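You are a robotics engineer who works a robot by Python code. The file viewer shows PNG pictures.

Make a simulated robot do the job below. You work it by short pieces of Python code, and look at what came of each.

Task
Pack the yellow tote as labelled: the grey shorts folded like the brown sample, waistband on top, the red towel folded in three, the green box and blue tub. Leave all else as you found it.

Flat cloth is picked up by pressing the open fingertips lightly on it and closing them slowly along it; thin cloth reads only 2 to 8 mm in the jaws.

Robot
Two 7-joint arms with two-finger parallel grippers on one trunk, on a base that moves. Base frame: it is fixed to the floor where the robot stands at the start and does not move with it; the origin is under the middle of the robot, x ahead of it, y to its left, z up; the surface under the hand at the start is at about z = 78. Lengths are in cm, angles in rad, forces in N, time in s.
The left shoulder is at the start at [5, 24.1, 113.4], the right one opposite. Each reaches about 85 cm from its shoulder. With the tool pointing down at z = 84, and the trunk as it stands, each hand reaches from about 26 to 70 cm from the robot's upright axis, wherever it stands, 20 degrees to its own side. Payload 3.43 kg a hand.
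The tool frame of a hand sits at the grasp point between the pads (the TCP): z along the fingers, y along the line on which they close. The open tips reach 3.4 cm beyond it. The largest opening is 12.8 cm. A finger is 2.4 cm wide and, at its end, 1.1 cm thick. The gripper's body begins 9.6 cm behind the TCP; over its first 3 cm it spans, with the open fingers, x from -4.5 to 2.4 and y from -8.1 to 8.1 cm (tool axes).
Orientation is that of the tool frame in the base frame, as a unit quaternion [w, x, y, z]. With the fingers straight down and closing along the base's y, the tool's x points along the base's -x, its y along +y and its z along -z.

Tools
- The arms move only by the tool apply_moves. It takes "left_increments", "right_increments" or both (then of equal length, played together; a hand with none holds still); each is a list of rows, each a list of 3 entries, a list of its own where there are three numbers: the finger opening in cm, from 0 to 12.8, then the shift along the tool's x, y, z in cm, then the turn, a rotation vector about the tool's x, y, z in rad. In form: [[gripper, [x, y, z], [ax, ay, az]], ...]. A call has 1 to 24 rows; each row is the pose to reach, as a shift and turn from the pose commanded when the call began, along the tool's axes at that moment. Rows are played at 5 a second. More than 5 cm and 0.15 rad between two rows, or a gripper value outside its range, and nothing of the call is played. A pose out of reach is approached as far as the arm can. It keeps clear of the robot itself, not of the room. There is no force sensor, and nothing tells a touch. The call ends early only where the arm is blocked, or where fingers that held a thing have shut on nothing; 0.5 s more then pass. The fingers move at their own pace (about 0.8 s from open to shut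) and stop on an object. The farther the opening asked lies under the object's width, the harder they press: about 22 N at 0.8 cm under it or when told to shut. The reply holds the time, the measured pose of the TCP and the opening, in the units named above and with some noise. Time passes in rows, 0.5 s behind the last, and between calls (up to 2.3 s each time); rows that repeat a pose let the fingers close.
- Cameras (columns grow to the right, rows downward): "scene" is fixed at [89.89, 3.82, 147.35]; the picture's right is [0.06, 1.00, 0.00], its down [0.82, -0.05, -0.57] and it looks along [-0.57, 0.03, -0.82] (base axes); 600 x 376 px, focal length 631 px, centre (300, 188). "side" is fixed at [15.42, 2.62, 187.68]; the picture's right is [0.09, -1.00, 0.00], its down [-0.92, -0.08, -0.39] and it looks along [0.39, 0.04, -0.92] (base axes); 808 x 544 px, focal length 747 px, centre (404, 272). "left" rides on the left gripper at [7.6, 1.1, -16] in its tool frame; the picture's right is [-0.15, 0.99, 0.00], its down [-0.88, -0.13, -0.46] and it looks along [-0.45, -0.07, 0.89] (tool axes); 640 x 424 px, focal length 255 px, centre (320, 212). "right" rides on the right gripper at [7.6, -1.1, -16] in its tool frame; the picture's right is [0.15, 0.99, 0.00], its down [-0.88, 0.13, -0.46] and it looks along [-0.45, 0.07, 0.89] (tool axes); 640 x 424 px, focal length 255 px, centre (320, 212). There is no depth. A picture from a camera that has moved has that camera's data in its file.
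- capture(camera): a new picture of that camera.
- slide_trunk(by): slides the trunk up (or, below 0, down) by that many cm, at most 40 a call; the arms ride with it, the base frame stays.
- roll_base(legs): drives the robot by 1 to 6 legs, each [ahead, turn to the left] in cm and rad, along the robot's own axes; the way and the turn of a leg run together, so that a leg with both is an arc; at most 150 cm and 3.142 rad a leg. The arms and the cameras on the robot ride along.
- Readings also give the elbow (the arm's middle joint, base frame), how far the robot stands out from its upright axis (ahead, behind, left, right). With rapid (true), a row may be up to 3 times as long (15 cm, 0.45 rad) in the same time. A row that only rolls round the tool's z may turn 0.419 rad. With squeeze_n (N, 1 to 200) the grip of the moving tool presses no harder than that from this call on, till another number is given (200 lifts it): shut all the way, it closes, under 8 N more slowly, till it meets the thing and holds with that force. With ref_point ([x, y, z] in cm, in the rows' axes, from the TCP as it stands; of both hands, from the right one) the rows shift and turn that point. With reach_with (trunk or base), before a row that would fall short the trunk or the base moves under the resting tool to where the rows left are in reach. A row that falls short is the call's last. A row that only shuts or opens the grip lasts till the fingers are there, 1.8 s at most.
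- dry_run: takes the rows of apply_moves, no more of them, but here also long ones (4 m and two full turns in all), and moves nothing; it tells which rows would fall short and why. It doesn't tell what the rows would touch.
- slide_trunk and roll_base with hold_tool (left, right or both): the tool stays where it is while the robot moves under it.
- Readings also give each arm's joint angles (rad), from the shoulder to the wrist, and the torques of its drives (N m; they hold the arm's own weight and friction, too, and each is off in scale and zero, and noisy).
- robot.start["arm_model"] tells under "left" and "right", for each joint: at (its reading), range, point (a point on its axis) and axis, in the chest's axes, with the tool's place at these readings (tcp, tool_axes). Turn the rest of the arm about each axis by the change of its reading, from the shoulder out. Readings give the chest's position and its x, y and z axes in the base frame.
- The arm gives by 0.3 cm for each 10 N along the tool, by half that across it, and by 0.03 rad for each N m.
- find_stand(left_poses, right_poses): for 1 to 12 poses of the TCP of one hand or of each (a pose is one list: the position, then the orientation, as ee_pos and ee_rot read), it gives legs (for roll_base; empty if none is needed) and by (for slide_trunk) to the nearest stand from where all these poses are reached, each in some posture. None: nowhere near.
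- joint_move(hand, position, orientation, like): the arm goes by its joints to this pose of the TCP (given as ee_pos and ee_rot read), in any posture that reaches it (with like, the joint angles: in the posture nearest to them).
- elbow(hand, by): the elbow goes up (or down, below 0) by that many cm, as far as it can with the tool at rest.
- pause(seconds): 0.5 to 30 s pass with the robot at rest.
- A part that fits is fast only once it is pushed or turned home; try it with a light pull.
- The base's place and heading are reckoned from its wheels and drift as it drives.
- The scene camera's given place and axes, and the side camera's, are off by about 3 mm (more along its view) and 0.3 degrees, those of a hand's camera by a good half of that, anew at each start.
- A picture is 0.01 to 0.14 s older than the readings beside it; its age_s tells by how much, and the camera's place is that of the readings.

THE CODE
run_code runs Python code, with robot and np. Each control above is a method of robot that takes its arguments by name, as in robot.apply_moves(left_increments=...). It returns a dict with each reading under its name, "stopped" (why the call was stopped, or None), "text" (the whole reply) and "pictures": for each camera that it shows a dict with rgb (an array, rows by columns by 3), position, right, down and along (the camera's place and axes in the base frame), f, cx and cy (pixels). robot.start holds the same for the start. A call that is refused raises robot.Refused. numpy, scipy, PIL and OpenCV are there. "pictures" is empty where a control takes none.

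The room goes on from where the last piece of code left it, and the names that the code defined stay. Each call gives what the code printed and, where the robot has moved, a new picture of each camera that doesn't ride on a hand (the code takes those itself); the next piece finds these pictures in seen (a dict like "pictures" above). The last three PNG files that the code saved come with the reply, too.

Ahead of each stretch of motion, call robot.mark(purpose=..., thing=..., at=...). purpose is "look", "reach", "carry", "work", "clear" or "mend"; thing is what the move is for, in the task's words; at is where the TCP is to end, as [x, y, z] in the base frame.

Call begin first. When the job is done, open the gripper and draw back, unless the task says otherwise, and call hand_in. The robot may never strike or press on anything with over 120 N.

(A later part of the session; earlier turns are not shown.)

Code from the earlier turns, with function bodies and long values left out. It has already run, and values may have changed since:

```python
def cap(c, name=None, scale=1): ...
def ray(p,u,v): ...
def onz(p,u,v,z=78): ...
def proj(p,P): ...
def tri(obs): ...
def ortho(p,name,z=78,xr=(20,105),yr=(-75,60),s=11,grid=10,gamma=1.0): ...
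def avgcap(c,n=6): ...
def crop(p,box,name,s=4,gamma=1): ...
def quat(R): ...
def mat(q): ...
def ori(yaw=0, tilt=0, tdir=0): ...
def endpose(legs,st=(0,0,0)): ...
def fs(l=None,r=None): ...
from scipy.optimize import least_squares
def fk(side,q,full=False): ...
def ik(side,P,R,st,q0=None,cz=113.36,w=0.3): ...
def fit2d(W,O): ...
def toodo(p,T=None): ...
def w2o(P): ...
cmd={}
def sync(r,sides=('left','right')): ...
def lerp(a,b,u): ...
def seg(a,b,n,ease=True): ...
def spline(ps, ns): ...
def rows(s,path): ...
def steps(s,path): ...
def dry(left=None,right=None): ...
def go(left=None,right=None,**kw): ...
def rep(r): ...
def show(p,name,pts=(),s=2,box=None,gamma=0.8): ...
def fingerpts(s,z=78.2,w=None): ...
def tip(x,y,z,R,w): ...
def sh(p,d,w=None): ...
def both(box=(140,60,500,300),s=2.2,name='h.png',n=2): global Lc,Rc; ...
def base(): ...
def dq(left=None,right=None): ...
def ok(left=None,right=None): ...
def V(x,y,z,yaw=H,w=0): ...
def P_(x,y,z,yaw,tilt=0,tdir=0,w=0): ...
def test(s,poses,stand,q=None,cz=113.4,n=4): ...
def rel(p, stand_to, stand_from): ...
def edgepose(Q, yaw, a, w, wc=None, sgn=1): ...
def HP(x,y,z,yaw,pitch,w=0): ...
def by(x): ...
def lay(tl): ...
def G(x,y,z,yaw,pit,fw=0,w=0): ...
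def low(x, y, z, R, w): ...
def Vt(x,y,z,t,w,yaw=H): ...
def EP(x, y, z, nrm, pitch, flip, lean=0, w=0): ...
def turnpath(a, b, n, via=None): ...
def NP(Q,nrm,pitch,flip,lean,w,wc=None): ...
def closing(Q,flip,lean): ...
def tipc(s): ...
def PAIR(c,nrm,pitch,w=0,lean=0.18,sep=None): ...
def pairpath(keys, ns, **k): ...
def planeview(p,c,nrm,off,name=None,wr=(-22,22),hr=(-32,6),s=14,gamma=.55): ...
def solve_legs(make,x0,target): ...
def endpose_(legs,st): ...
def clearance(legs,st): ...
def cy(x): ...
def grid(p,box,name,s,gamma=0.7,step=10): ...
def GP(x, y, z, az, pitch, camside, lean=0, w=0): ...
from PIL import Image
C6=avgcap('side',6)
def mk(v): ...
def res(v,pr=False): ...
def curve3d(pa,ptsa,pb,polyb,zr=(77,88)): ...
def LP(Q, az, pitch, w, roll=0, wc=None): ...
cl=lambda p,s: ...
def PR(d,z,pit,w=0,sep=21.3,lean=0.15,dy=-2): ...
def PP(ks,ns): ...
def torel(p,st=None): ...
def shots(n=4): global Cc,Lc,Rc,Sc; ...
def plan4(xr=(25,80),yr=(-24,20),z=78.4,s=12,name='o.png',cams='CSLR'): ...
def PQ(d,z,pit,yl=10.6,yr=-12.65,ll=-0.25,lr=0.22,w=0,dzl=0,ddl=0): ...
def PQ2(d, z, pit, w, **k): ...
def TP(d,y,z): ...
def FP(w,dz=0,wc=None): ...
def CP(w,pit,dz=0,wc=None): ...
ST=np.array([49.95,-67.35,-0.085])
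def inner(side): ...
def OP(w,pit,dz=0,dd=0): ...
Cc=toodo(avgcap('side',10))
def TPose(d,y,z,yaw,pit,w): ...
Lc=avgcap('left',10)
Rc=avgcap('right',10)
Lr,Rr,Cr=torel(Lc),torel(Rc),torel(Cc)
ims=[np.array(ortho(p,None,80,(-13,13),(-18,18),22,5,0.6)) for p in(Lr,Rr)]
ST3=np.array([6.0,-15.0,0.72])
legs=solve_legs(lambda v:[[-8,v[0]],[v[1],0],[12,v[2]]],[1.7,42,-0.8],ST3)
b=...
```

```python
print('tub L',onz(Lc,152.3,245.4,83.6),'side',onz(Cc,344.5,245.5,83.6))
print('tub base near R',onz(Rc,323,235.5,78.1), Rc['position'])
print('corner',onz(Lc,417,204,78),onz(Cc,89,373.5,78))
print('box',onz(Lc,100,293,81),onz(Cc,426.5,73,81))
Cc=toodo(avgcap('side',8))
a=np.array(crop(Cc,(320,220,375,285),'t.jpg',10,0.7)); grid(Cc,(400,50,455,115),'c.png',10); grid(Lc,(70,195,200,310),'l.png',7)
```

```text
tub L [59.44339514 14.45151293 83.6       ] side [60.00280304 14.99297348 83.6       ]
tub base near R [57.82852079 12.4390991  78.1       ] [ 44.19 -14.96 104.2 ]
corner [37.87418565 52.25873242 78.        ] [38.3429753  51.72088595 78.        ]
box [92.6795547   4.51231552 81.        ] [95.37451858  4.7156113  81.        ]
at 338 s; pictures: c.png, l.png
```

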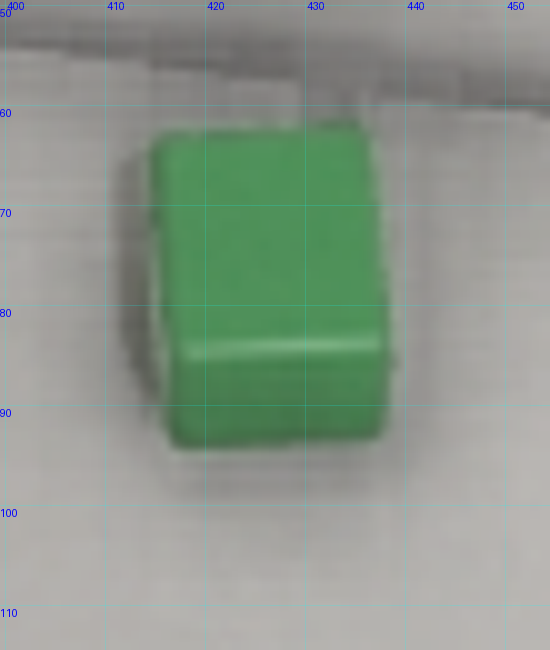

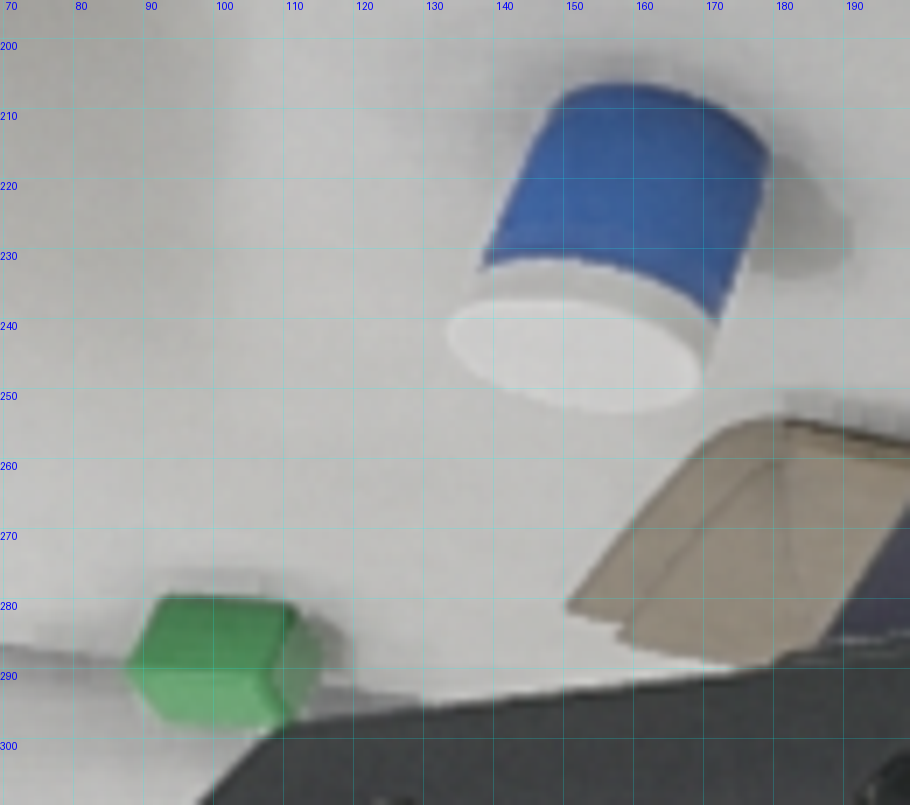

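```python
YT=0.85
def TUB(c,z,w,pit=0.15,yaw=YT):
    R=ori(yaw,pit,yaw); P=np.array([c[0],c[1],z+2.0])   # pad centre line crosses the axis 2 cm above the tips
    return (P+R[:,2]*(2.0/np.cos(pit))-3.4*R[:,2],R,w)
ct=np.array([59.2,14.6])
k=TUB(ct,87,8); test('right',[k,TUB(ct,79.4,8)],b)
pr_=spline([cmd['right'],sh(lerp(cmd['right'],k,0.6),[0,0,1.5]),k],[5,4])
if ok(None,pr_):
    r=go(None,pr_)
    Rc=avgcap('right',4); grid(Rc,(230,70,410,240),'r.png',6)
    print([np.round(proj(Rc,np.r_[ct,z]),1) for z in(78,83.6)])
```

```text
[59. 14. 90.] [ 1.75  0.4  -1.86  1.28 -1.45  1.3  -2.43] 0.0 [ 54.  -17.8 118. ]
   [59. 14. 83.] [ 1.62  0.38 -1.91  1.24 -1.52  1.17 -2.41] 0.0 [ 54.  -17.  114.3]
right 2.73 0.025 9; every row is in reach
t 340.2 chest [5.78, -13.92, 113.17]
left [28.55, 26.29, 94.08] err [ 0.03 -0.04  0.01] rot [0. 0. 0.] w 6.47 elb [-3.4, 37.1, 122.5] tq [10.41, -1.11, 6.28, -1.78, -0.48, -0.17, 0.02]
right [58.98, 14.39, 90.32] err [-0.08 -0.06 -0.04] rot [0.001 0.001 0.007] w 8.06 elb [53.9, -17.8, 118.4] tq [16.17, 0.64, 4.74, -1.9, -0.17, -0.23, -0.03]
[array([321.4, 144.3]), array([320.5, 166.9])]
at 340 s; pictures: scene, side, r.png
```

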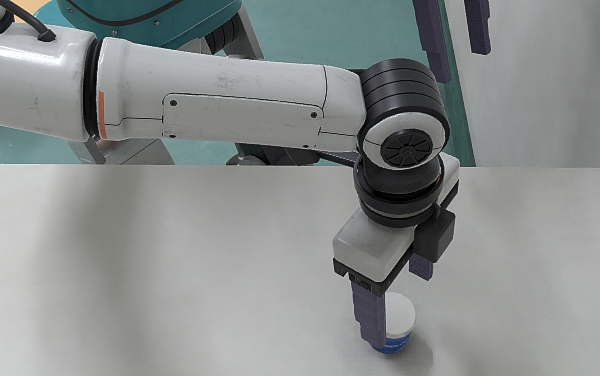

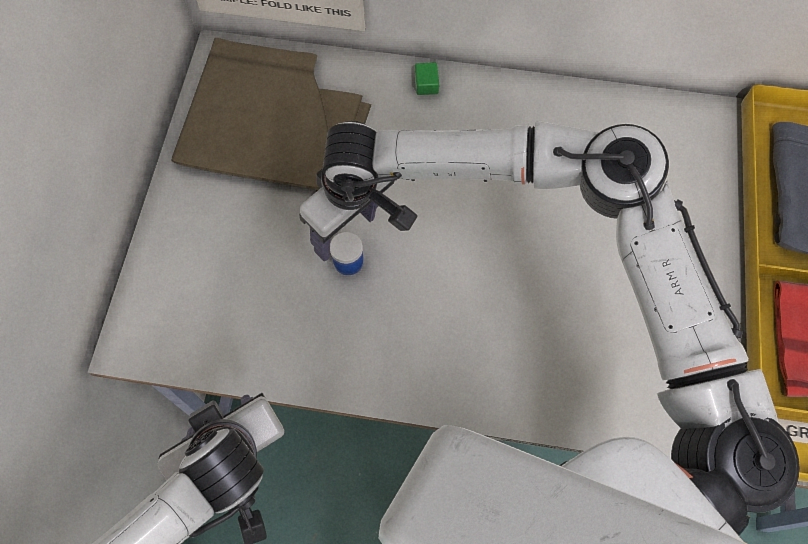

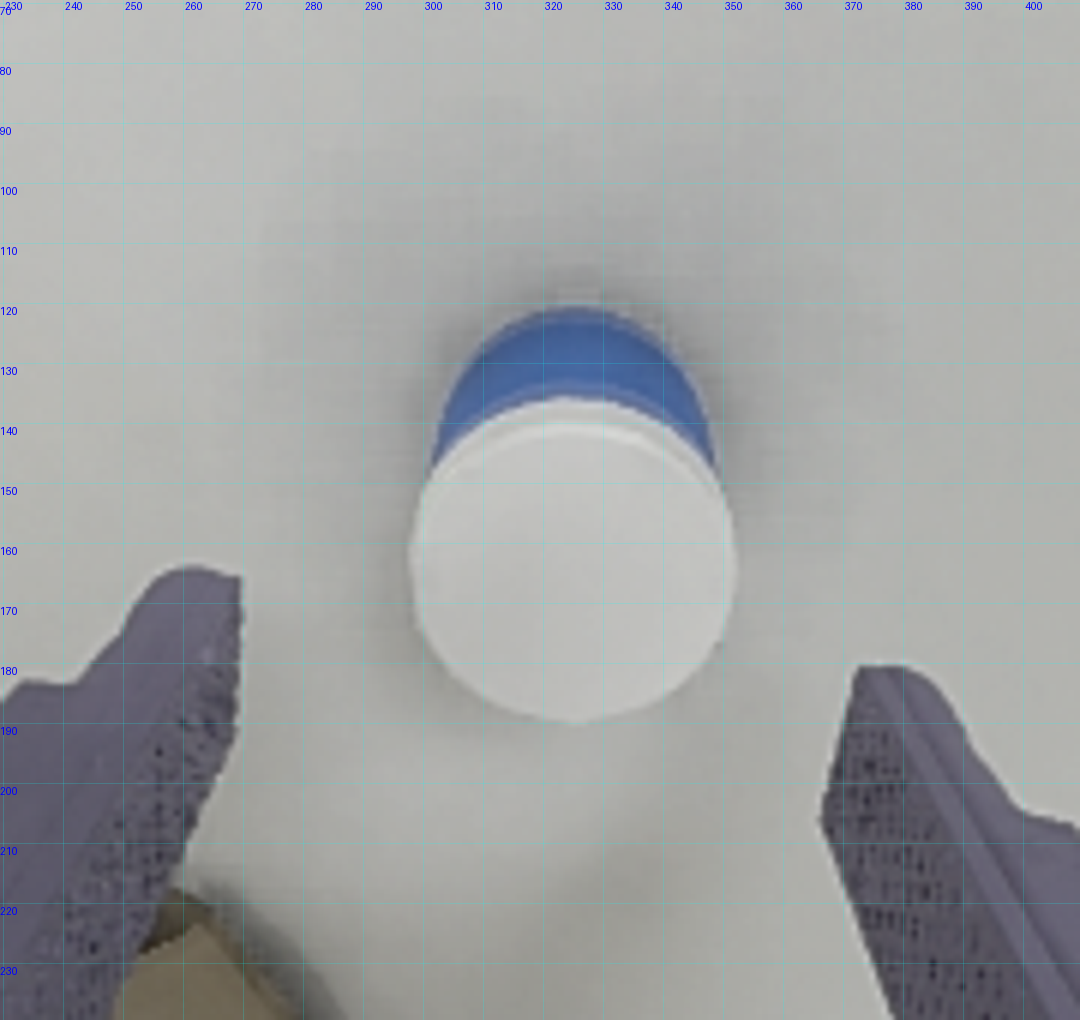

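```python
pts=np.array([onz(Rc,u,v,83.6) for u,v in((297.5,163),(352,166),(324.5,189.5),(325,140))]); print(np.round(pts,2))
s=least_squares(lambda v:np.hypot(pts[:,0]-v[0],pts[:,1]-v[1])-v[2],[59,14.6,2.5]); print(s.x); ct=s.x[:2]
k=TUB(ct,79.4,7.2)
pr_=seg(cmd['right'],k,7)
if ok(None,pr_):
    robot.mark(purpose='reach',thing='blue tub',at=np.round(k[0],1).tolist())
    r=go(None,pr_)
    r=go(None,[sh(k,[0,0,0],0)],squeeze_n=9)
    Rc=avgcap('right',2); crop(Rc,(200,80,440,300),'r.png',4,0.7)
```

```text
[[60.75 13.17 83.6 ]
 [56.73 16.05 83.6 ]
 [60.16 16.82 83.6 ]
 [57.52 12.69 83.6 ]]
[58.84216596 14.75062928  2.46577508]
right 1.35 0.0 7; every row is in reach
t 342.1 chest [5.78, -13.9, 113.16]
left [28.55, 26.31, 94.07] err [ 0.03 -0.02  0.  ] rot [0. 0. 0.] w 6.47 elb [-3.4, 37.1, 122.5] tq [10.14, -2.08, 5.95, -1.83, -0.5, -0.11, 0.04]
right [58.69, 14.59, 82.7] err [-0.02 -0.01 -0.06] rot [-0.001  0.002 -0.001] w 7.15 elb [53.9, -16.7, 114.9] tq [17.03, 0.47, 5.66, -2.12, -0.16, -0.08, -0.03]
t 343.9 chest [5.78, -13.9, 113.16]
left [28.55, 26.31, 94.06] err [ 0.03 -0.02 -0.01] rot [0. 0. 0.] w 6.47 elb [-3.4, 37.1, 122.5] tq [10.22, -2.04, 6.39, -1.78, -0.51, -0.09, 0.0]
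right [58.71, 14.59, 82.79] err [ 0.   -0.01  0.03] rot [0.    0.001 0.   ] w 4.94 elb [53.9, -16.7, 114.9] tq [16.43, -0.39, 5.35, -1.78, -0.1, -0.1, -0.03]
at 344 s; pictures: scene, side, r.png
```

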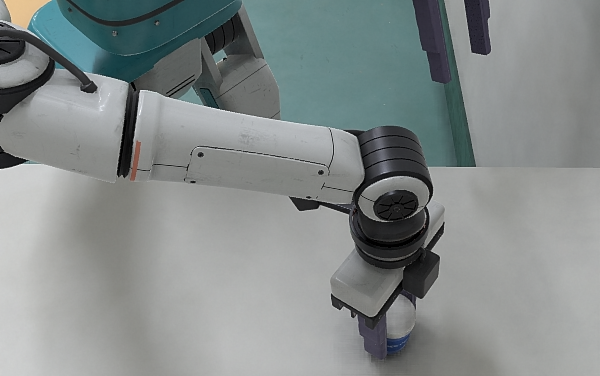

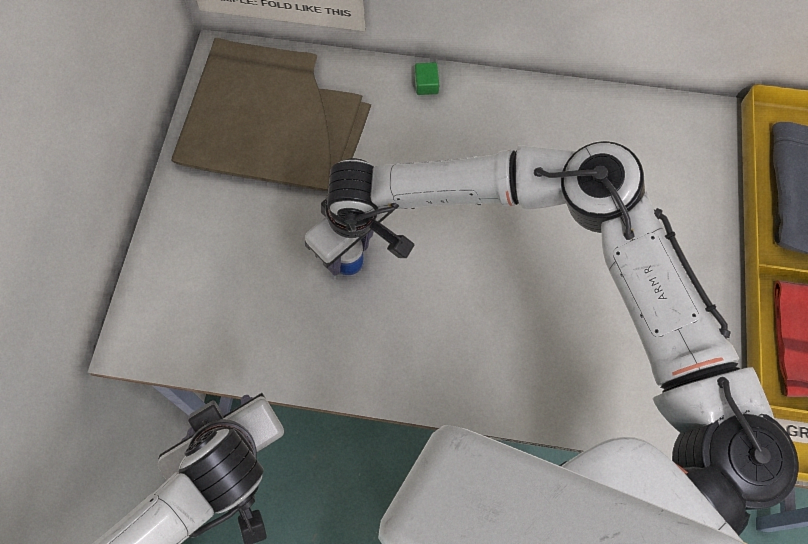

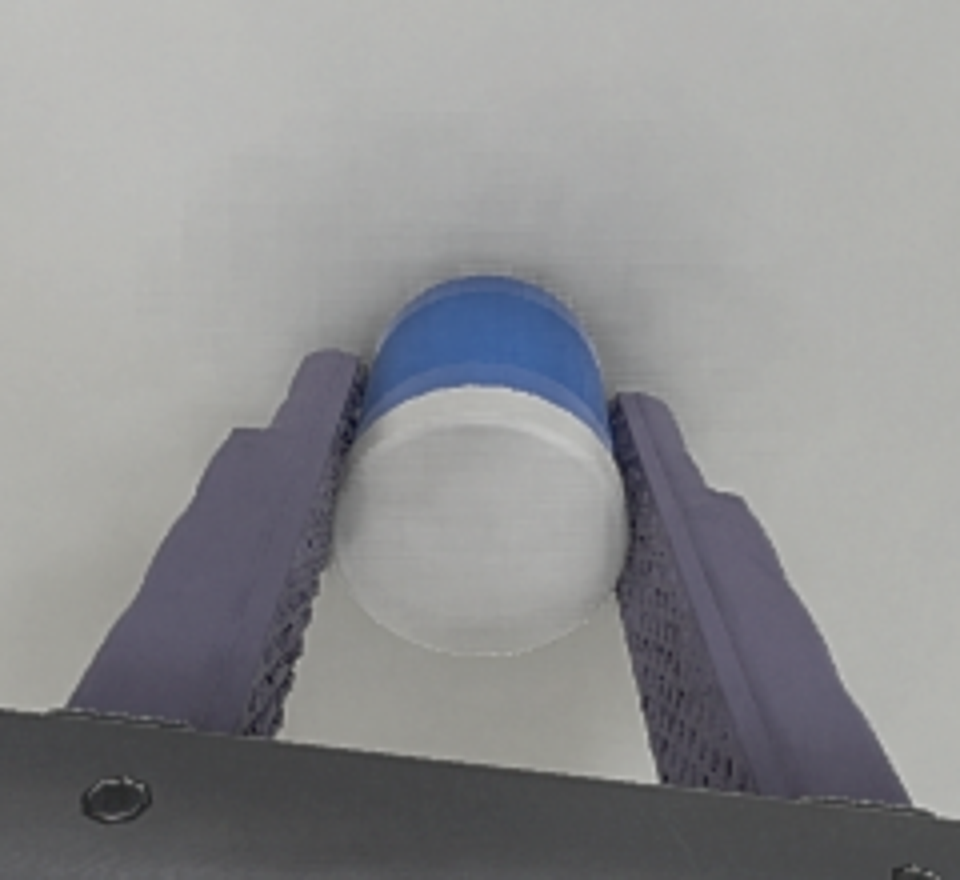

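```python
TUBG=cmd['right']; b=base()
hb=np.array([np.cos(b[2]),np.sin(b[2])]); hl=np.array([-hb[1],hb[0]])
kc=TUB(np.array(b[:2])+43*hb-11*hl,90,0,yaw=b[2])
pr_=spline([cmd['right'],sh(cmd['right'],[0,0,4]),kc],[3,7])
legs=[[11.5,float(-0.088-b[2])]]; print(endpose(legs,b),clearance(legs,b)-4.1)
if ok(None,pr_):
    robot.mark(purpose='carry',thing='blue tub',at=np.round(kc[0],1).tolist())
    r=go(None,pr_)
    robot.mark(purpose='reach',thing='green box',at=[92.5,4.3,82.3])
    r=robot.roll_base(legs=legs); sync(r); b=base(); print(b,r['stopped'],r['right_width'])
    shots(3); Image.fromarray(np.hstack([np.array(crop(p,(0,0,640,330),'t.jpg',1.3,0.75)) for p in(Lc,Rc)])).save('h.png')
Cw=C5o=toodo(C6)
for z in(80.5,81,81.5): print(z,[np.round(onz(Cw,u,v,z)[:2],1) for u,v in((414.5,62.5),(436.5,61.7),(438,83.5),(417,84.7))])
print([np.round(onz(Cw,u,v,78)[:2],1) for u,v in((416.5,94.3),(437.7,93.3))])
```

```text
[ 16.433 -10.459  -0.088] 3.5
right 3.81 0.02 10; every row is in reach
t 346.4 chest [5.79, -13.89, 113.1]
left [28.55, 26.33, 94.06] err [ 0.03  0.   -0.01] rot [0. 0. 0.] w 6.47 elb [-3.5, 37.1, 122.5] tq [10.57, -2.35, 5.72, -1.66, -0.53, -0.06, -0.01]
right [45.38, 5.73, 93.38] err [ 0.03 -0.04  0.02] rot [-0.002 -0.002  0.002] w 4.94 elb [54.3, -23.5, 123.1] tq [12.13, -1.32, 5.42, -2.56, -0.09, 0.16, -0.09]
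(16.62, -10.35, np.float64(-0.08981793080120148)) None 4.94
80.5 [array([97.9,  7. ]), array([98.3,  3.1]), array([93.7,  2.6]), array([93.1,  6.2])]
81 [array([97.5,  7. ]), array([97.9,  3.1]), array([93.3,  2.6]), array([92.8,  6.2])]
81.5 [array([97.1,  7. ]), array([97.5,  3.1]), array([92.9,  2.6]), array([92.4,  6.2])]
[array([92.9,  6.2]), array([93.5,  2.5])]
at 349 s; pictures: scene, side, h.png
```

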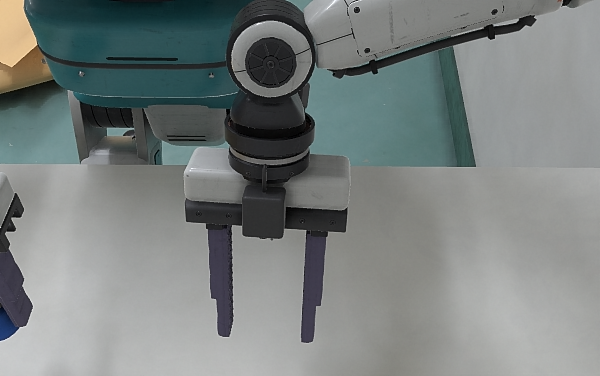

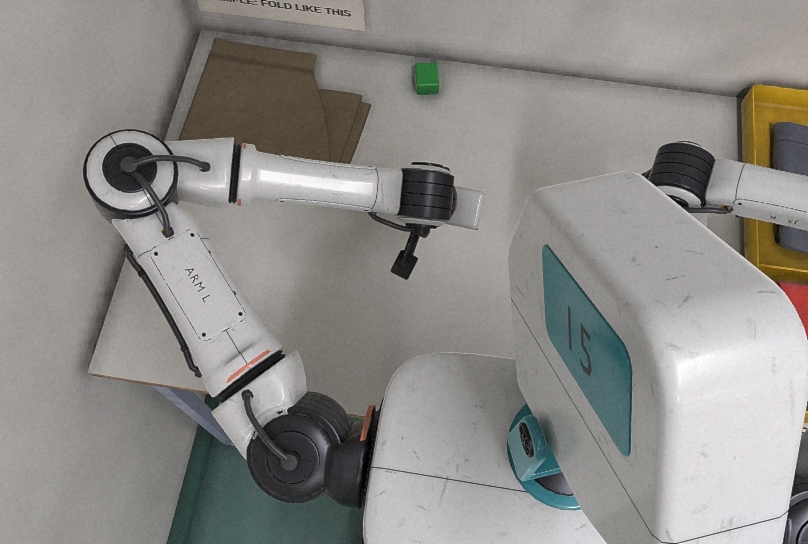

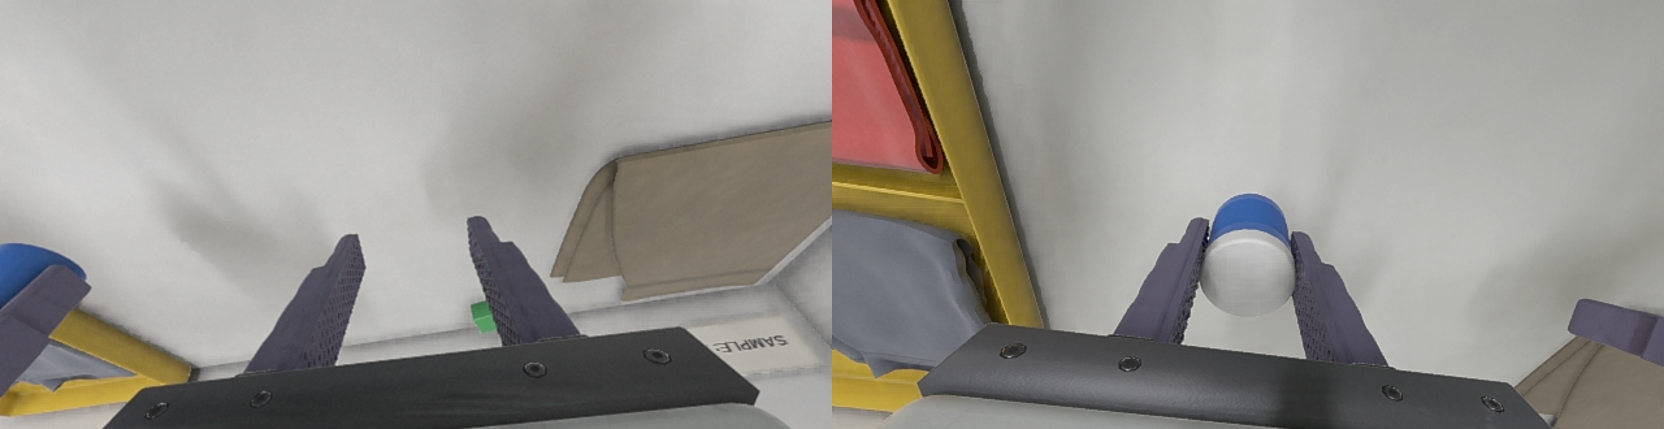

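```python
Rc=avgcap('right',8); crop(Rc,(0,0,170,290),'r.png',4.5,0.6)
def BOX(c,z,w,pit=0.55,yaw=0.13,back=0):
    R=ori(yaw,pit,yaw); P=np.array([c[0],c[1],z])   # tips' centre
    return (P-(3.4+back)*R[:,2],R,w)
cb=np.array([94.3,4.5]); dirb=np.array([np.cos(0.13),np.sin(0.13)])
kg=BOX(cb+0.5*dirb,79.3,6.2); kh=BOX(cb+0.5*dirb,79.3,6.2,back=7)
test('left',[kh,kg],b)
pl_=spline([cmd['left'],kh],[12])
if ok(pl_,None):
    r=go(pl_,None)
    Lc=avgcap('left',5); grid(Lc,(230,70,410,240),'l.png',6)
```

```text
[89.  4. 88.] [ 1.67  0.37 -1.96  1.05 -1.8   0.98 -2.08] 0.0 [ 54.   20.  115.5]
   [93.  4. 82.] [ 1.49  0.21 -1.93  0.65 -1.73  0.87 -2.3 ] 0.0 [ 54.6  15.1 110.3]
left 2.4 0.025 12; every row is in reach
t 352.0 chest [16.62, -10.34, 113.08]
left [89.38, 3.8, 88.19] err [-0.03 -0.06  0.02] rot [ 0.003  0.001 -0.002] w 6.16 elb [54.0, 20.0, 115.3] tq [17.63, -0.54, 5.29, -1.65, -0.51, -0.49, -0.01]
right [58.27, -25.16, 93.35] err [0.   0.   0.02] rot [0. 0. 0.] w 4.94 elb [43.4, -52.0, 123.0] tq [12.18, 0.32, 5.84, -2.56, -0.22, -0.01, -0.04]
at 352 s; pictures: scene, side, r.png, l.png
```

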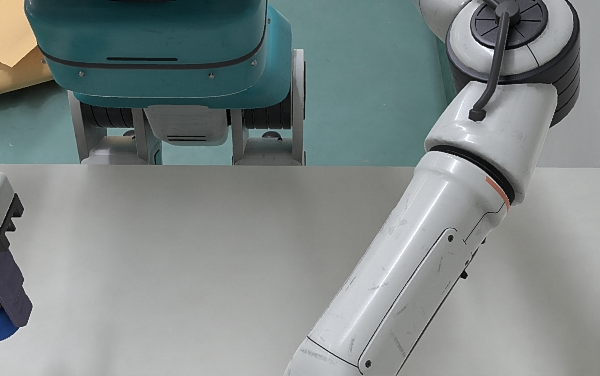

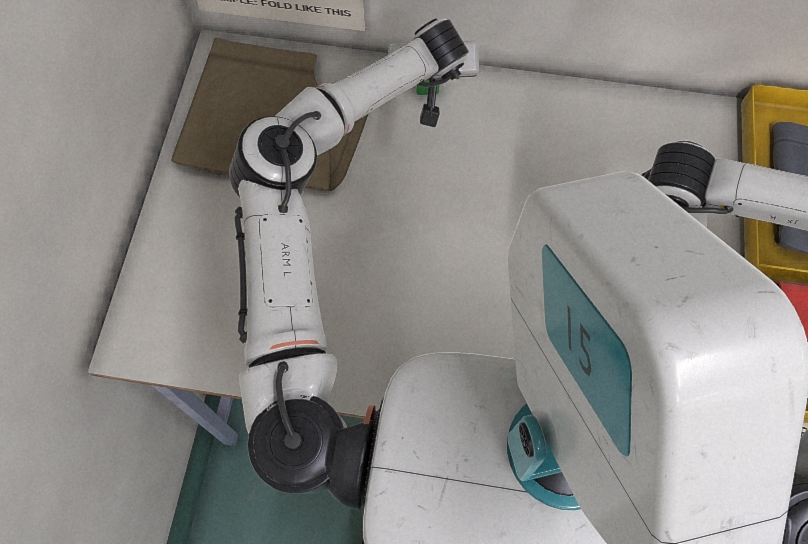

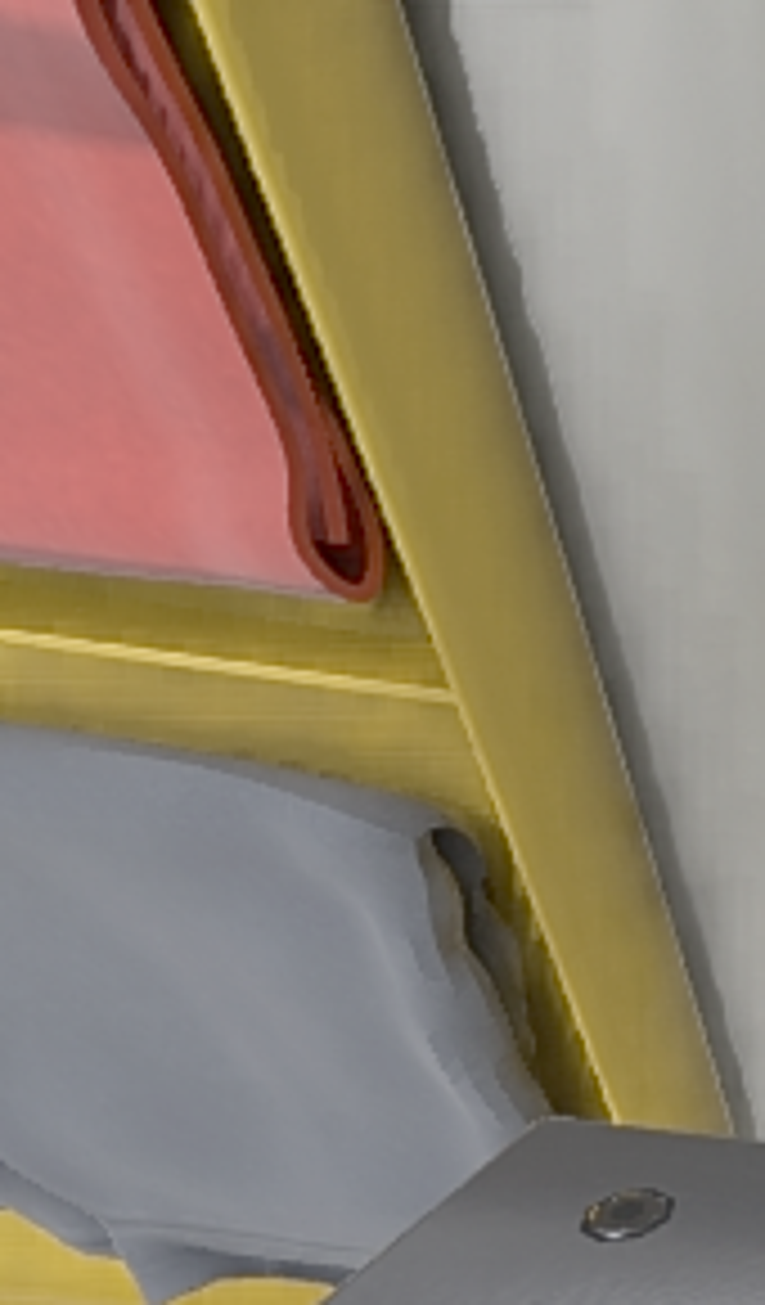

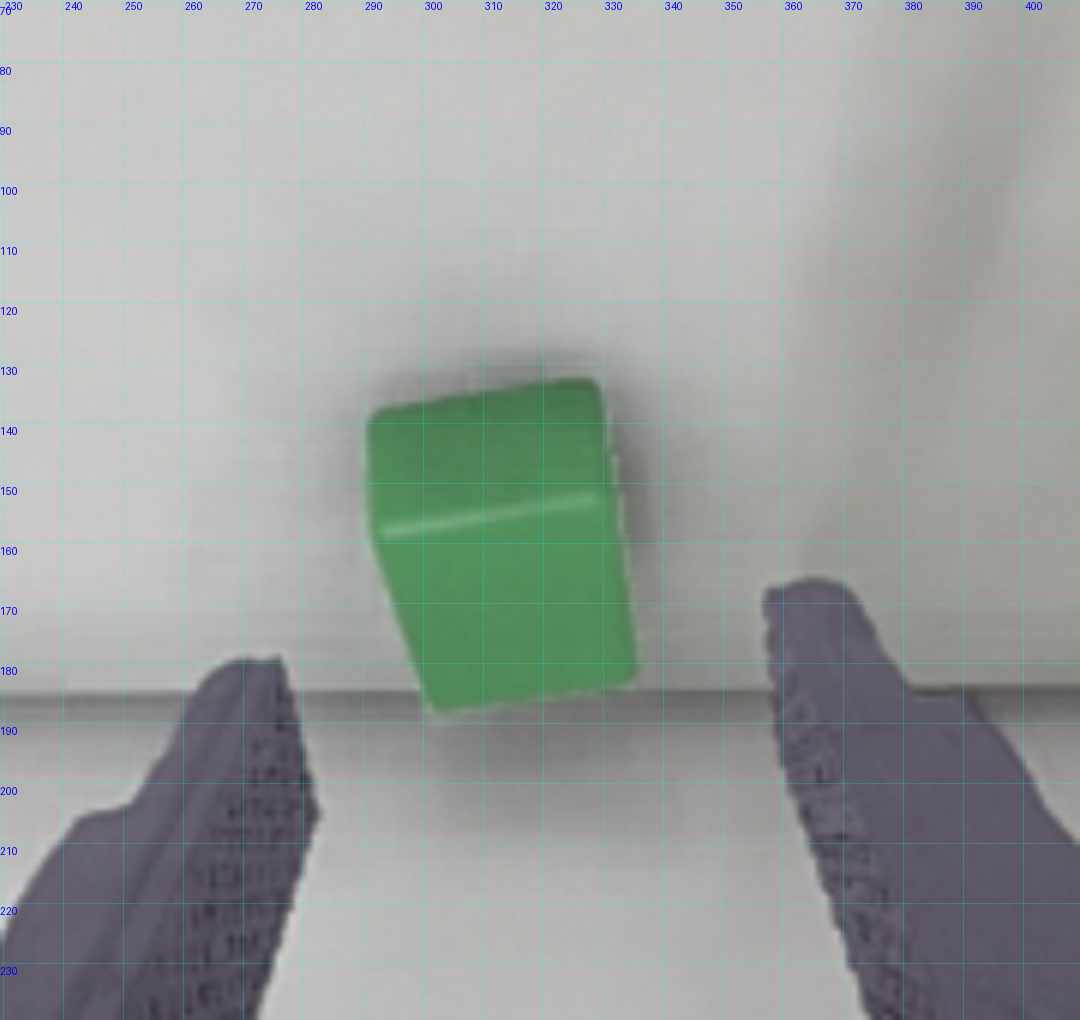

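```python
bot=[onz(Lc,u,v,78.1) for u,v in((290.5,138),(329,132))]; print(np.round(bot,2))
for z in(80.6,81,81.4):
    top=np.array([onz(Lc,u,v,z) for u,v in((291,159),(331.5,152),(336,182.5),(301,188.5))]); print(z,np.round(top[:,:2],2).tolist(),top.mean(0))
print('wall',onz(Lc,315,184.5,78))
```

```text
[[92.29  1.64 78.1 ]
 [91.8   5.45 78.1 ]]
80.6 [[92.62, 1.6], [92.01, 5.45], [96.66, 6.12], [97.33, 2.26]] [94.65336438  3.85745226 80.6       ]
81 [[92.2, 1.63], [91.6, 5.39], [96.14, 6.05], [96.8, 2.27]] [94.18727805  3.83682583 81.        ]
81.4 [[91.78, 1.67], [91.2, 5.33], [95.63, 5.98], [96.28, 2.29]] [93.72119172  3.8161994  81.4       ]
wall [100.12481562   3.95035409  78.        ]
at 352 s; pictures: none, as the robot has not moved
```

```python
cb=np.array([94.3,3.85]); YB=0.14; dirb=np.array([np.cos(YB),np.sin(YB)])
kg=BOX(cb+0.35*dirb,79.1,5.6,yaw=YB)
pl_=seg(cmd['left'],kg,7)
if ok(pl_,None):
    robot.mark(purpose='reach',thing='green box',at=np.round(kg[0],1).tolist())
    r=go(pl_,None)
    r=go([sh(kg,[0,0,0],0)],None,squeeze_n=6)
    Lc=avgcap('left',2); crop(Lc,(200,80,440,300),'l.png',4,0.7)
```

```text
left 1.26 0.002 7; every row is in reach
t 353.9 chest [16.63, -10.34, 113.08]
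left [92.86, 3.61, 81.98] err [-0.03 -0.04 -0.02] rot [ 0.003  0.004 -0.004] w 5.56 elb [54.7, 14.6, 110.0] tq [19.19, -0.17, 3.93, -1.54, -0.44, -0.5, 0.03]
right [58.28, -25.17, 93.34] err [ 0.01 -0.01  0.01] rot [0. 0. 0.] w 4.94 elb [43.4, -52.0, 123.0] tq [12.72, 0.13, 5.38, -2.07, -0.21, 0.02, -0.06]
t 355.7 chest [16.63, -10.34, 113.08]
left [92.87, 3.61, 81.98] err [-0.02 -0.04 -0.02] rot [ 0.003  0.002 -0.004] w 3.98 elb [54.7, 14.6, 110.0] tq [17.98, -0.28, 3.94, -1.62, -0.37, -0.46, 0.0]
right [58.28, -25.17, 93.34] err [ 0.01 -0.01  0.01] rot [0. 0. 0.] w 4.94 elb [43.4, -52.0, 123.0] tq [12.28, -0.11, 5.65, -2.4, -0.18, -0.06, -0.03]
at 356 s; pictures: scene, side, l.png
```

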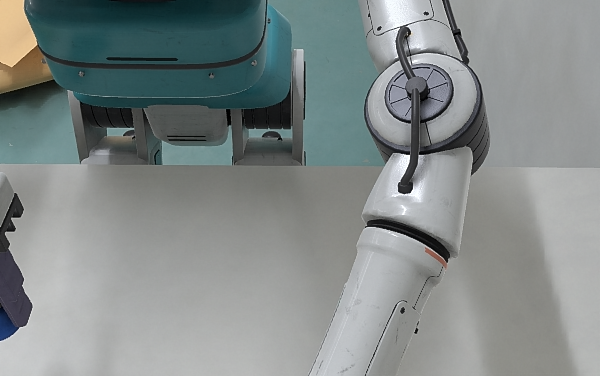

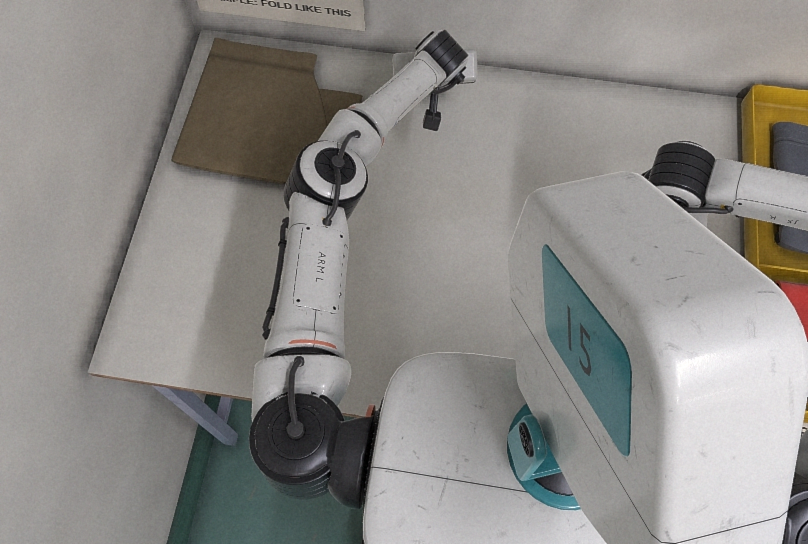

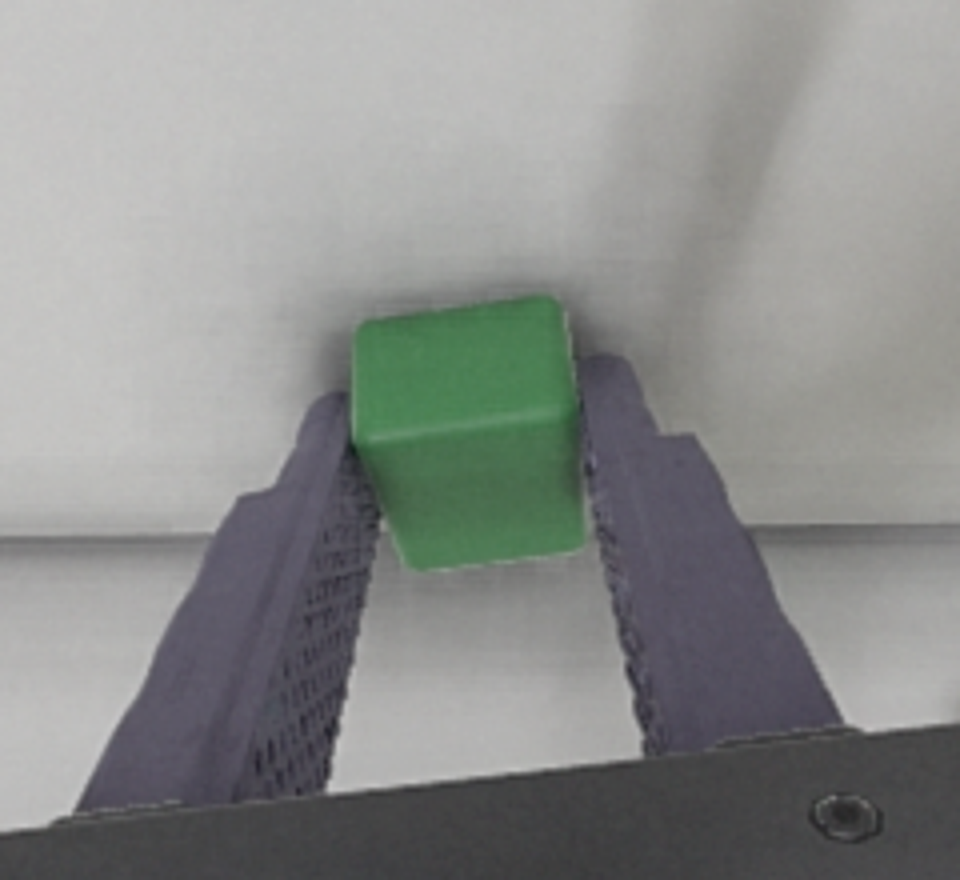

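```python
BOXG=cmd['left']; b=base()
hb=np.array([np.cos(b[2]),np.sin(b[2])]); hl=np.array([-hb[1],hb[0]])
ST5=np.array([-7.5,-62.6,-0.085])
for d1 in(-18,-22):
    legs=solve_legs(lambda v:[[d1,v[0]],[v[1],0],[-6,v[2]]],[1.5,-35,-1.5],ST5)
    print(np.round(legs,2),clearance(legs,b)-4.1,[endpose(legs[:i+1],b) for i in range(3)])
kc=BOX(np.array(b[:2])+43*hb+11*hl,89,0,yaw=b[2])
test('left',[kc,BOX(np.array(b[:2])+41*hb+10*hl,79.4,0,yaw=b[2]),BOX(np.array(b[:2])+38*hb+10*hl,79.4,0,yaw=b[2]),BOX(np.array(b[:2])+38*hb+10*hl,88,0,yaw=b[2])],b)
pl_=spline([cmd['left'],sh(cmd['left'],[-2,0,4.5]),kc],[3,12]); ok(pl_,None)
```

```text
[[-18.     1.49]
 [-39.55   0.  ]
 [ -6.    -1.48]] 2.5 [array([  3.626, -20.307,   1.398]), array([ -3.171, -59.264,   1.398]), array([ -7.5  , -62.6  ,  -0.085])]
[[-22.     1.54]
 [-36.61   0.  ]
 [ -6.    -1.53]] 3.3000000000000007 [array([  1.157, -22.84 ,   1.449]), array([ -3.286, -59.178,   1.449]), array([ -7.5  , -62.6  ,  -0.085])]
   [59. -3. 92.] [ 1.79  0.61 -1.84  2.35 -2.09  1.45 -1.33] 0.0 [ 51.1  27.  118.6]
   [57. -4. 82.] [ 1.57  0.51 -2.01  2.31 -2.41  1.44 -1.17] 0.0 [ 52.8  24.2 112.5]
   [54. -4. 82.] [ 1.54  0.49 -2.03  2.39 -2.44  1.52 -1.08] 0.0 [ 53.   23.5 111.8]
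   [54. -4. 91.] [ 1.73  0.53 -1.82  2.48 -2.12  1.58 -1.15] 0.0 [ 52.4  24.7 117.3]
left 4.29 0.019 15; every row is in reach
at 356 s; pictures: scene, side
```

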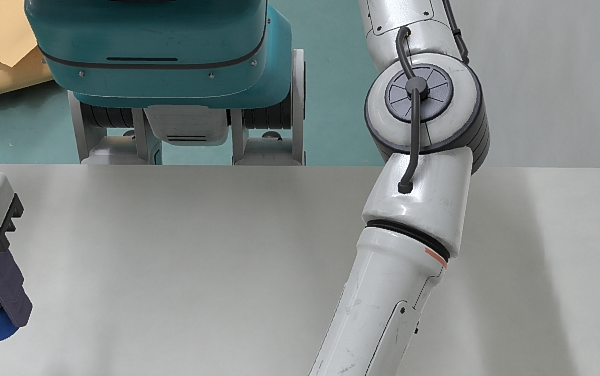

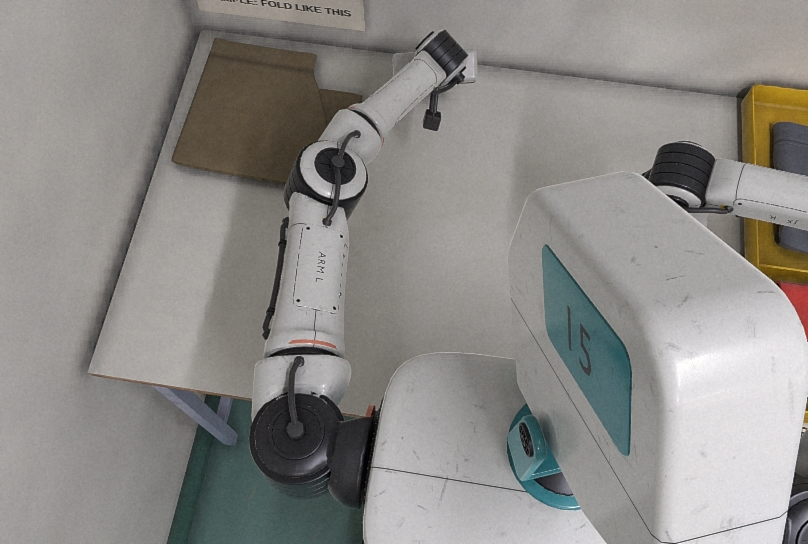

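```python
pl_=spline([cmd['left'],sh(cmd['left'],[-2,0,4.5]),kc],[3,14])
if ok(pl_,None):
    robot.mark(purpose='carry',thing='green box',at=[32.5,-56.0,82.3])
    r=go(pl_,None)
    if r['left_width']>3.5:
        r=robot.roll_base(legs=[[float(a),float(t)] for a,t in legs]); sync(r); b=base(); print(b,r['stopped'],r['left_width'],r['right_width'])
        shots(3); Image.fromarray(np.hstack([np.array(crop(p,(0,0,640,330),'t.jpg',1.3,0.75)) for p in(Lc,Rc)])).save('h.png')
        ims=[np.array(ortho(p,None,z,(20,65),(-92,-42),14,5,0.7)) for z in(81.3,) for p in(Lc,Rc)]
        Image.fromarray(np.hstack(ims)).save('o.png')
```

```text
left 3.65 0.016 17; every row is in reach
t 359.6 chest [16.64, -10.35, 113.11]
left [58.69, -3.07, 91.9] err [0.01 0.02 0.  ] rot [-0.002 -0.002  0.   ] w 3.98 elb [50.6, 26.2, 122.0] tq [11.22, -0.31, 6.2, -1.17, -0.48, 0.01, 0.01]
right [58.29, -25.17, 93.33] err [ 0.02 -0.01  0.  ] rot [0. 0. 0.] w 4.94 elb [43.4, -52.0, 123.0] tq [13.13, 0.05, 5.38, -1.71, -0.27, -0.02, 0.04]
(-8.8, -62.55, np.float64(-0.1231146081821532)) None 3.98 4.94
at 369 s; pictures: scene, side, h.png, o.png
```

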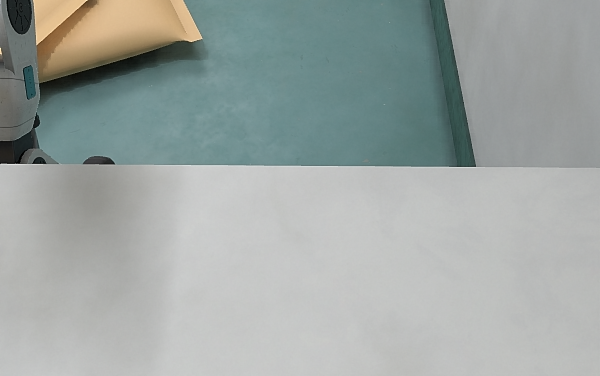

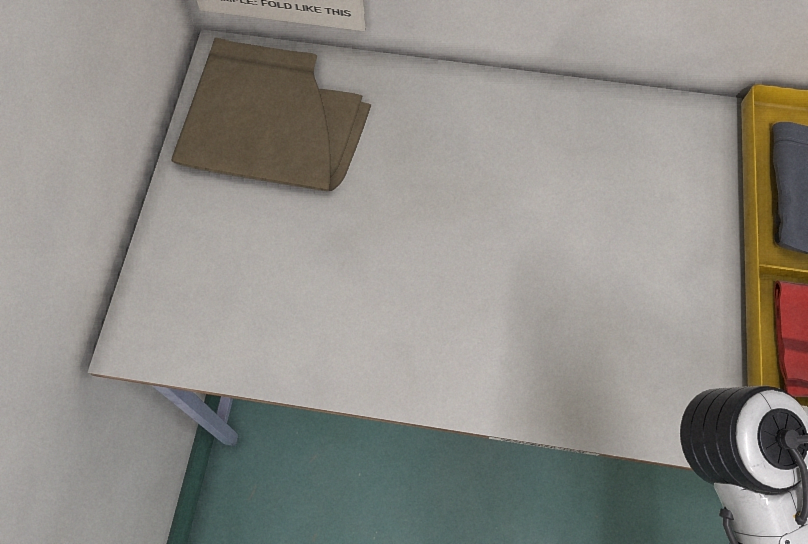

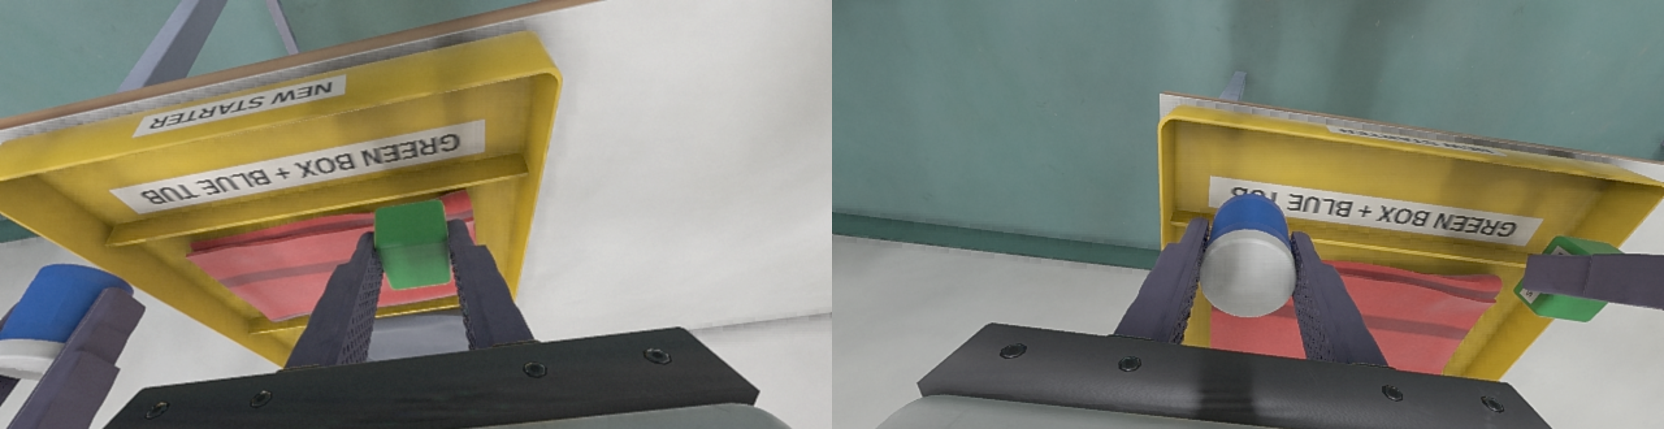

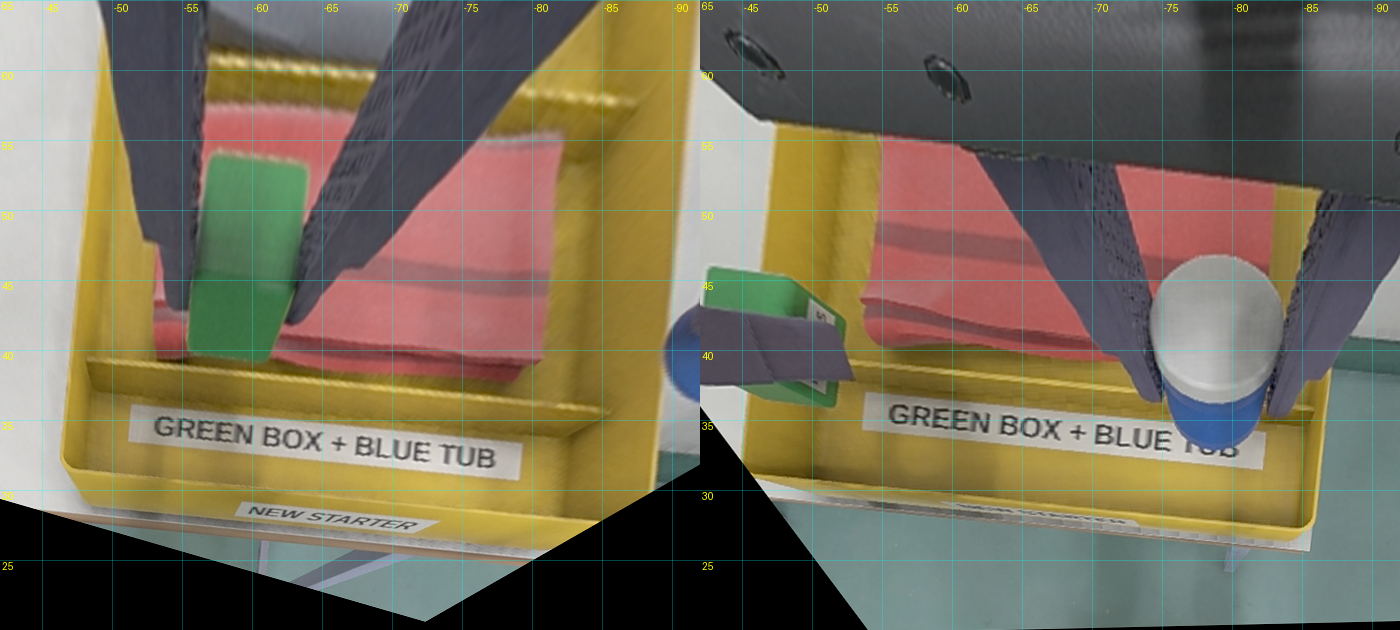

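```python
ST=np.array([48.35,-67.95,-0.096]); fx=np.array([np.cos(ST[2]),np.sin(ST[2]),0]); fy=np.array([-fx[1],fx[0],0]); N1=ST[2]+np.pi
Rr=torel(Rc); Lr=torel(Lc)
print('front wall',np.round(onz(Rr,430,106,83),1),np.round(onz(Lr,250,83,83),1),'divider',np.round(onz(Rr,450,191,81.3),1))
kb=BOX(TP(-15.2+0.35,9.5,0)[:2],79.4,0,yaw=ST[2]); kt=TUB(TP(-15.2,-9.5,0)[:2],79.68,0,yaw=ST[2])
test('left',[sh(kb,[0,0,6.5]),kb],b); test('right',[sh(kt,[0,0,6.5]),kt],b)
pl_=spline([cmd['left'],sh(kb,[0,0,6.5]),sh(kb,[0,0,1.2]),kb],[4,5,4])
pr_=spline([cmd['right'],sh(kt,[0,0,6.5])],[13])
if ok(pl_,pr_):
    robot.mark(purpose='carry',thing='green box',at=np.round(kb[0],1).tolist())
    r=go(pl_,pr_)
    both((120,0,520,300),2)
```

```text
front wall [-20.3  -3.   83. ] [-20.2   5.9  83. ] divider [-11.1   3.6  81.3]
   [ 33. -57.  89.] [ 1.86  0.52 -2.03  2.35 -2.15  1.35 -1.17] 0.0 [ 27.5 -28.9 120.5]
   [ 33. -57.  82.] [ 1.71  0.47 -2.14  2.28 -2.36  1.33 -1.09] 0.0 [ 28.7 -30.3 116.2]
   [ 32. -76.  90.] [ 1.89  0.47 -1.94  1.96 -1.54  1.24 -1.7 ] 0.0 [  18.8 -102.7  121.6]
   [ 32. -76.  83.] [ 1.77  0.43 -2.03  1.94 -1.69  1.15 -1.65] 0.0 [  20.1 -101.9  118.2]
left 1.24 0.008 13; right 0.36 0.002 13; every row is in reach
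t 372.4 chest [-8.82, -62.55, 113.14]
left [32.73, -56.89, 82.35] err [0.02 0.01 0.05] rot [-0.002  0.    -0.   ] w 3.98 elb [28.7, -30.1, 116.0] tq [10.13, -1.09, 4.66, 0.86, -0.29, 0.04, 0.0]
right [32.11, -75.92, 89.54] err [ 0.01  0.01 -0.  ] rot [-0.001  0.002  0.004] w 4.94 elb [18.8, -102.7, 121.3] tq [12.27, 0.49, 5.54, -1.74, -0.35, -0.13, 0.11]
at 372 s; pictures: scene, side, h.png
```

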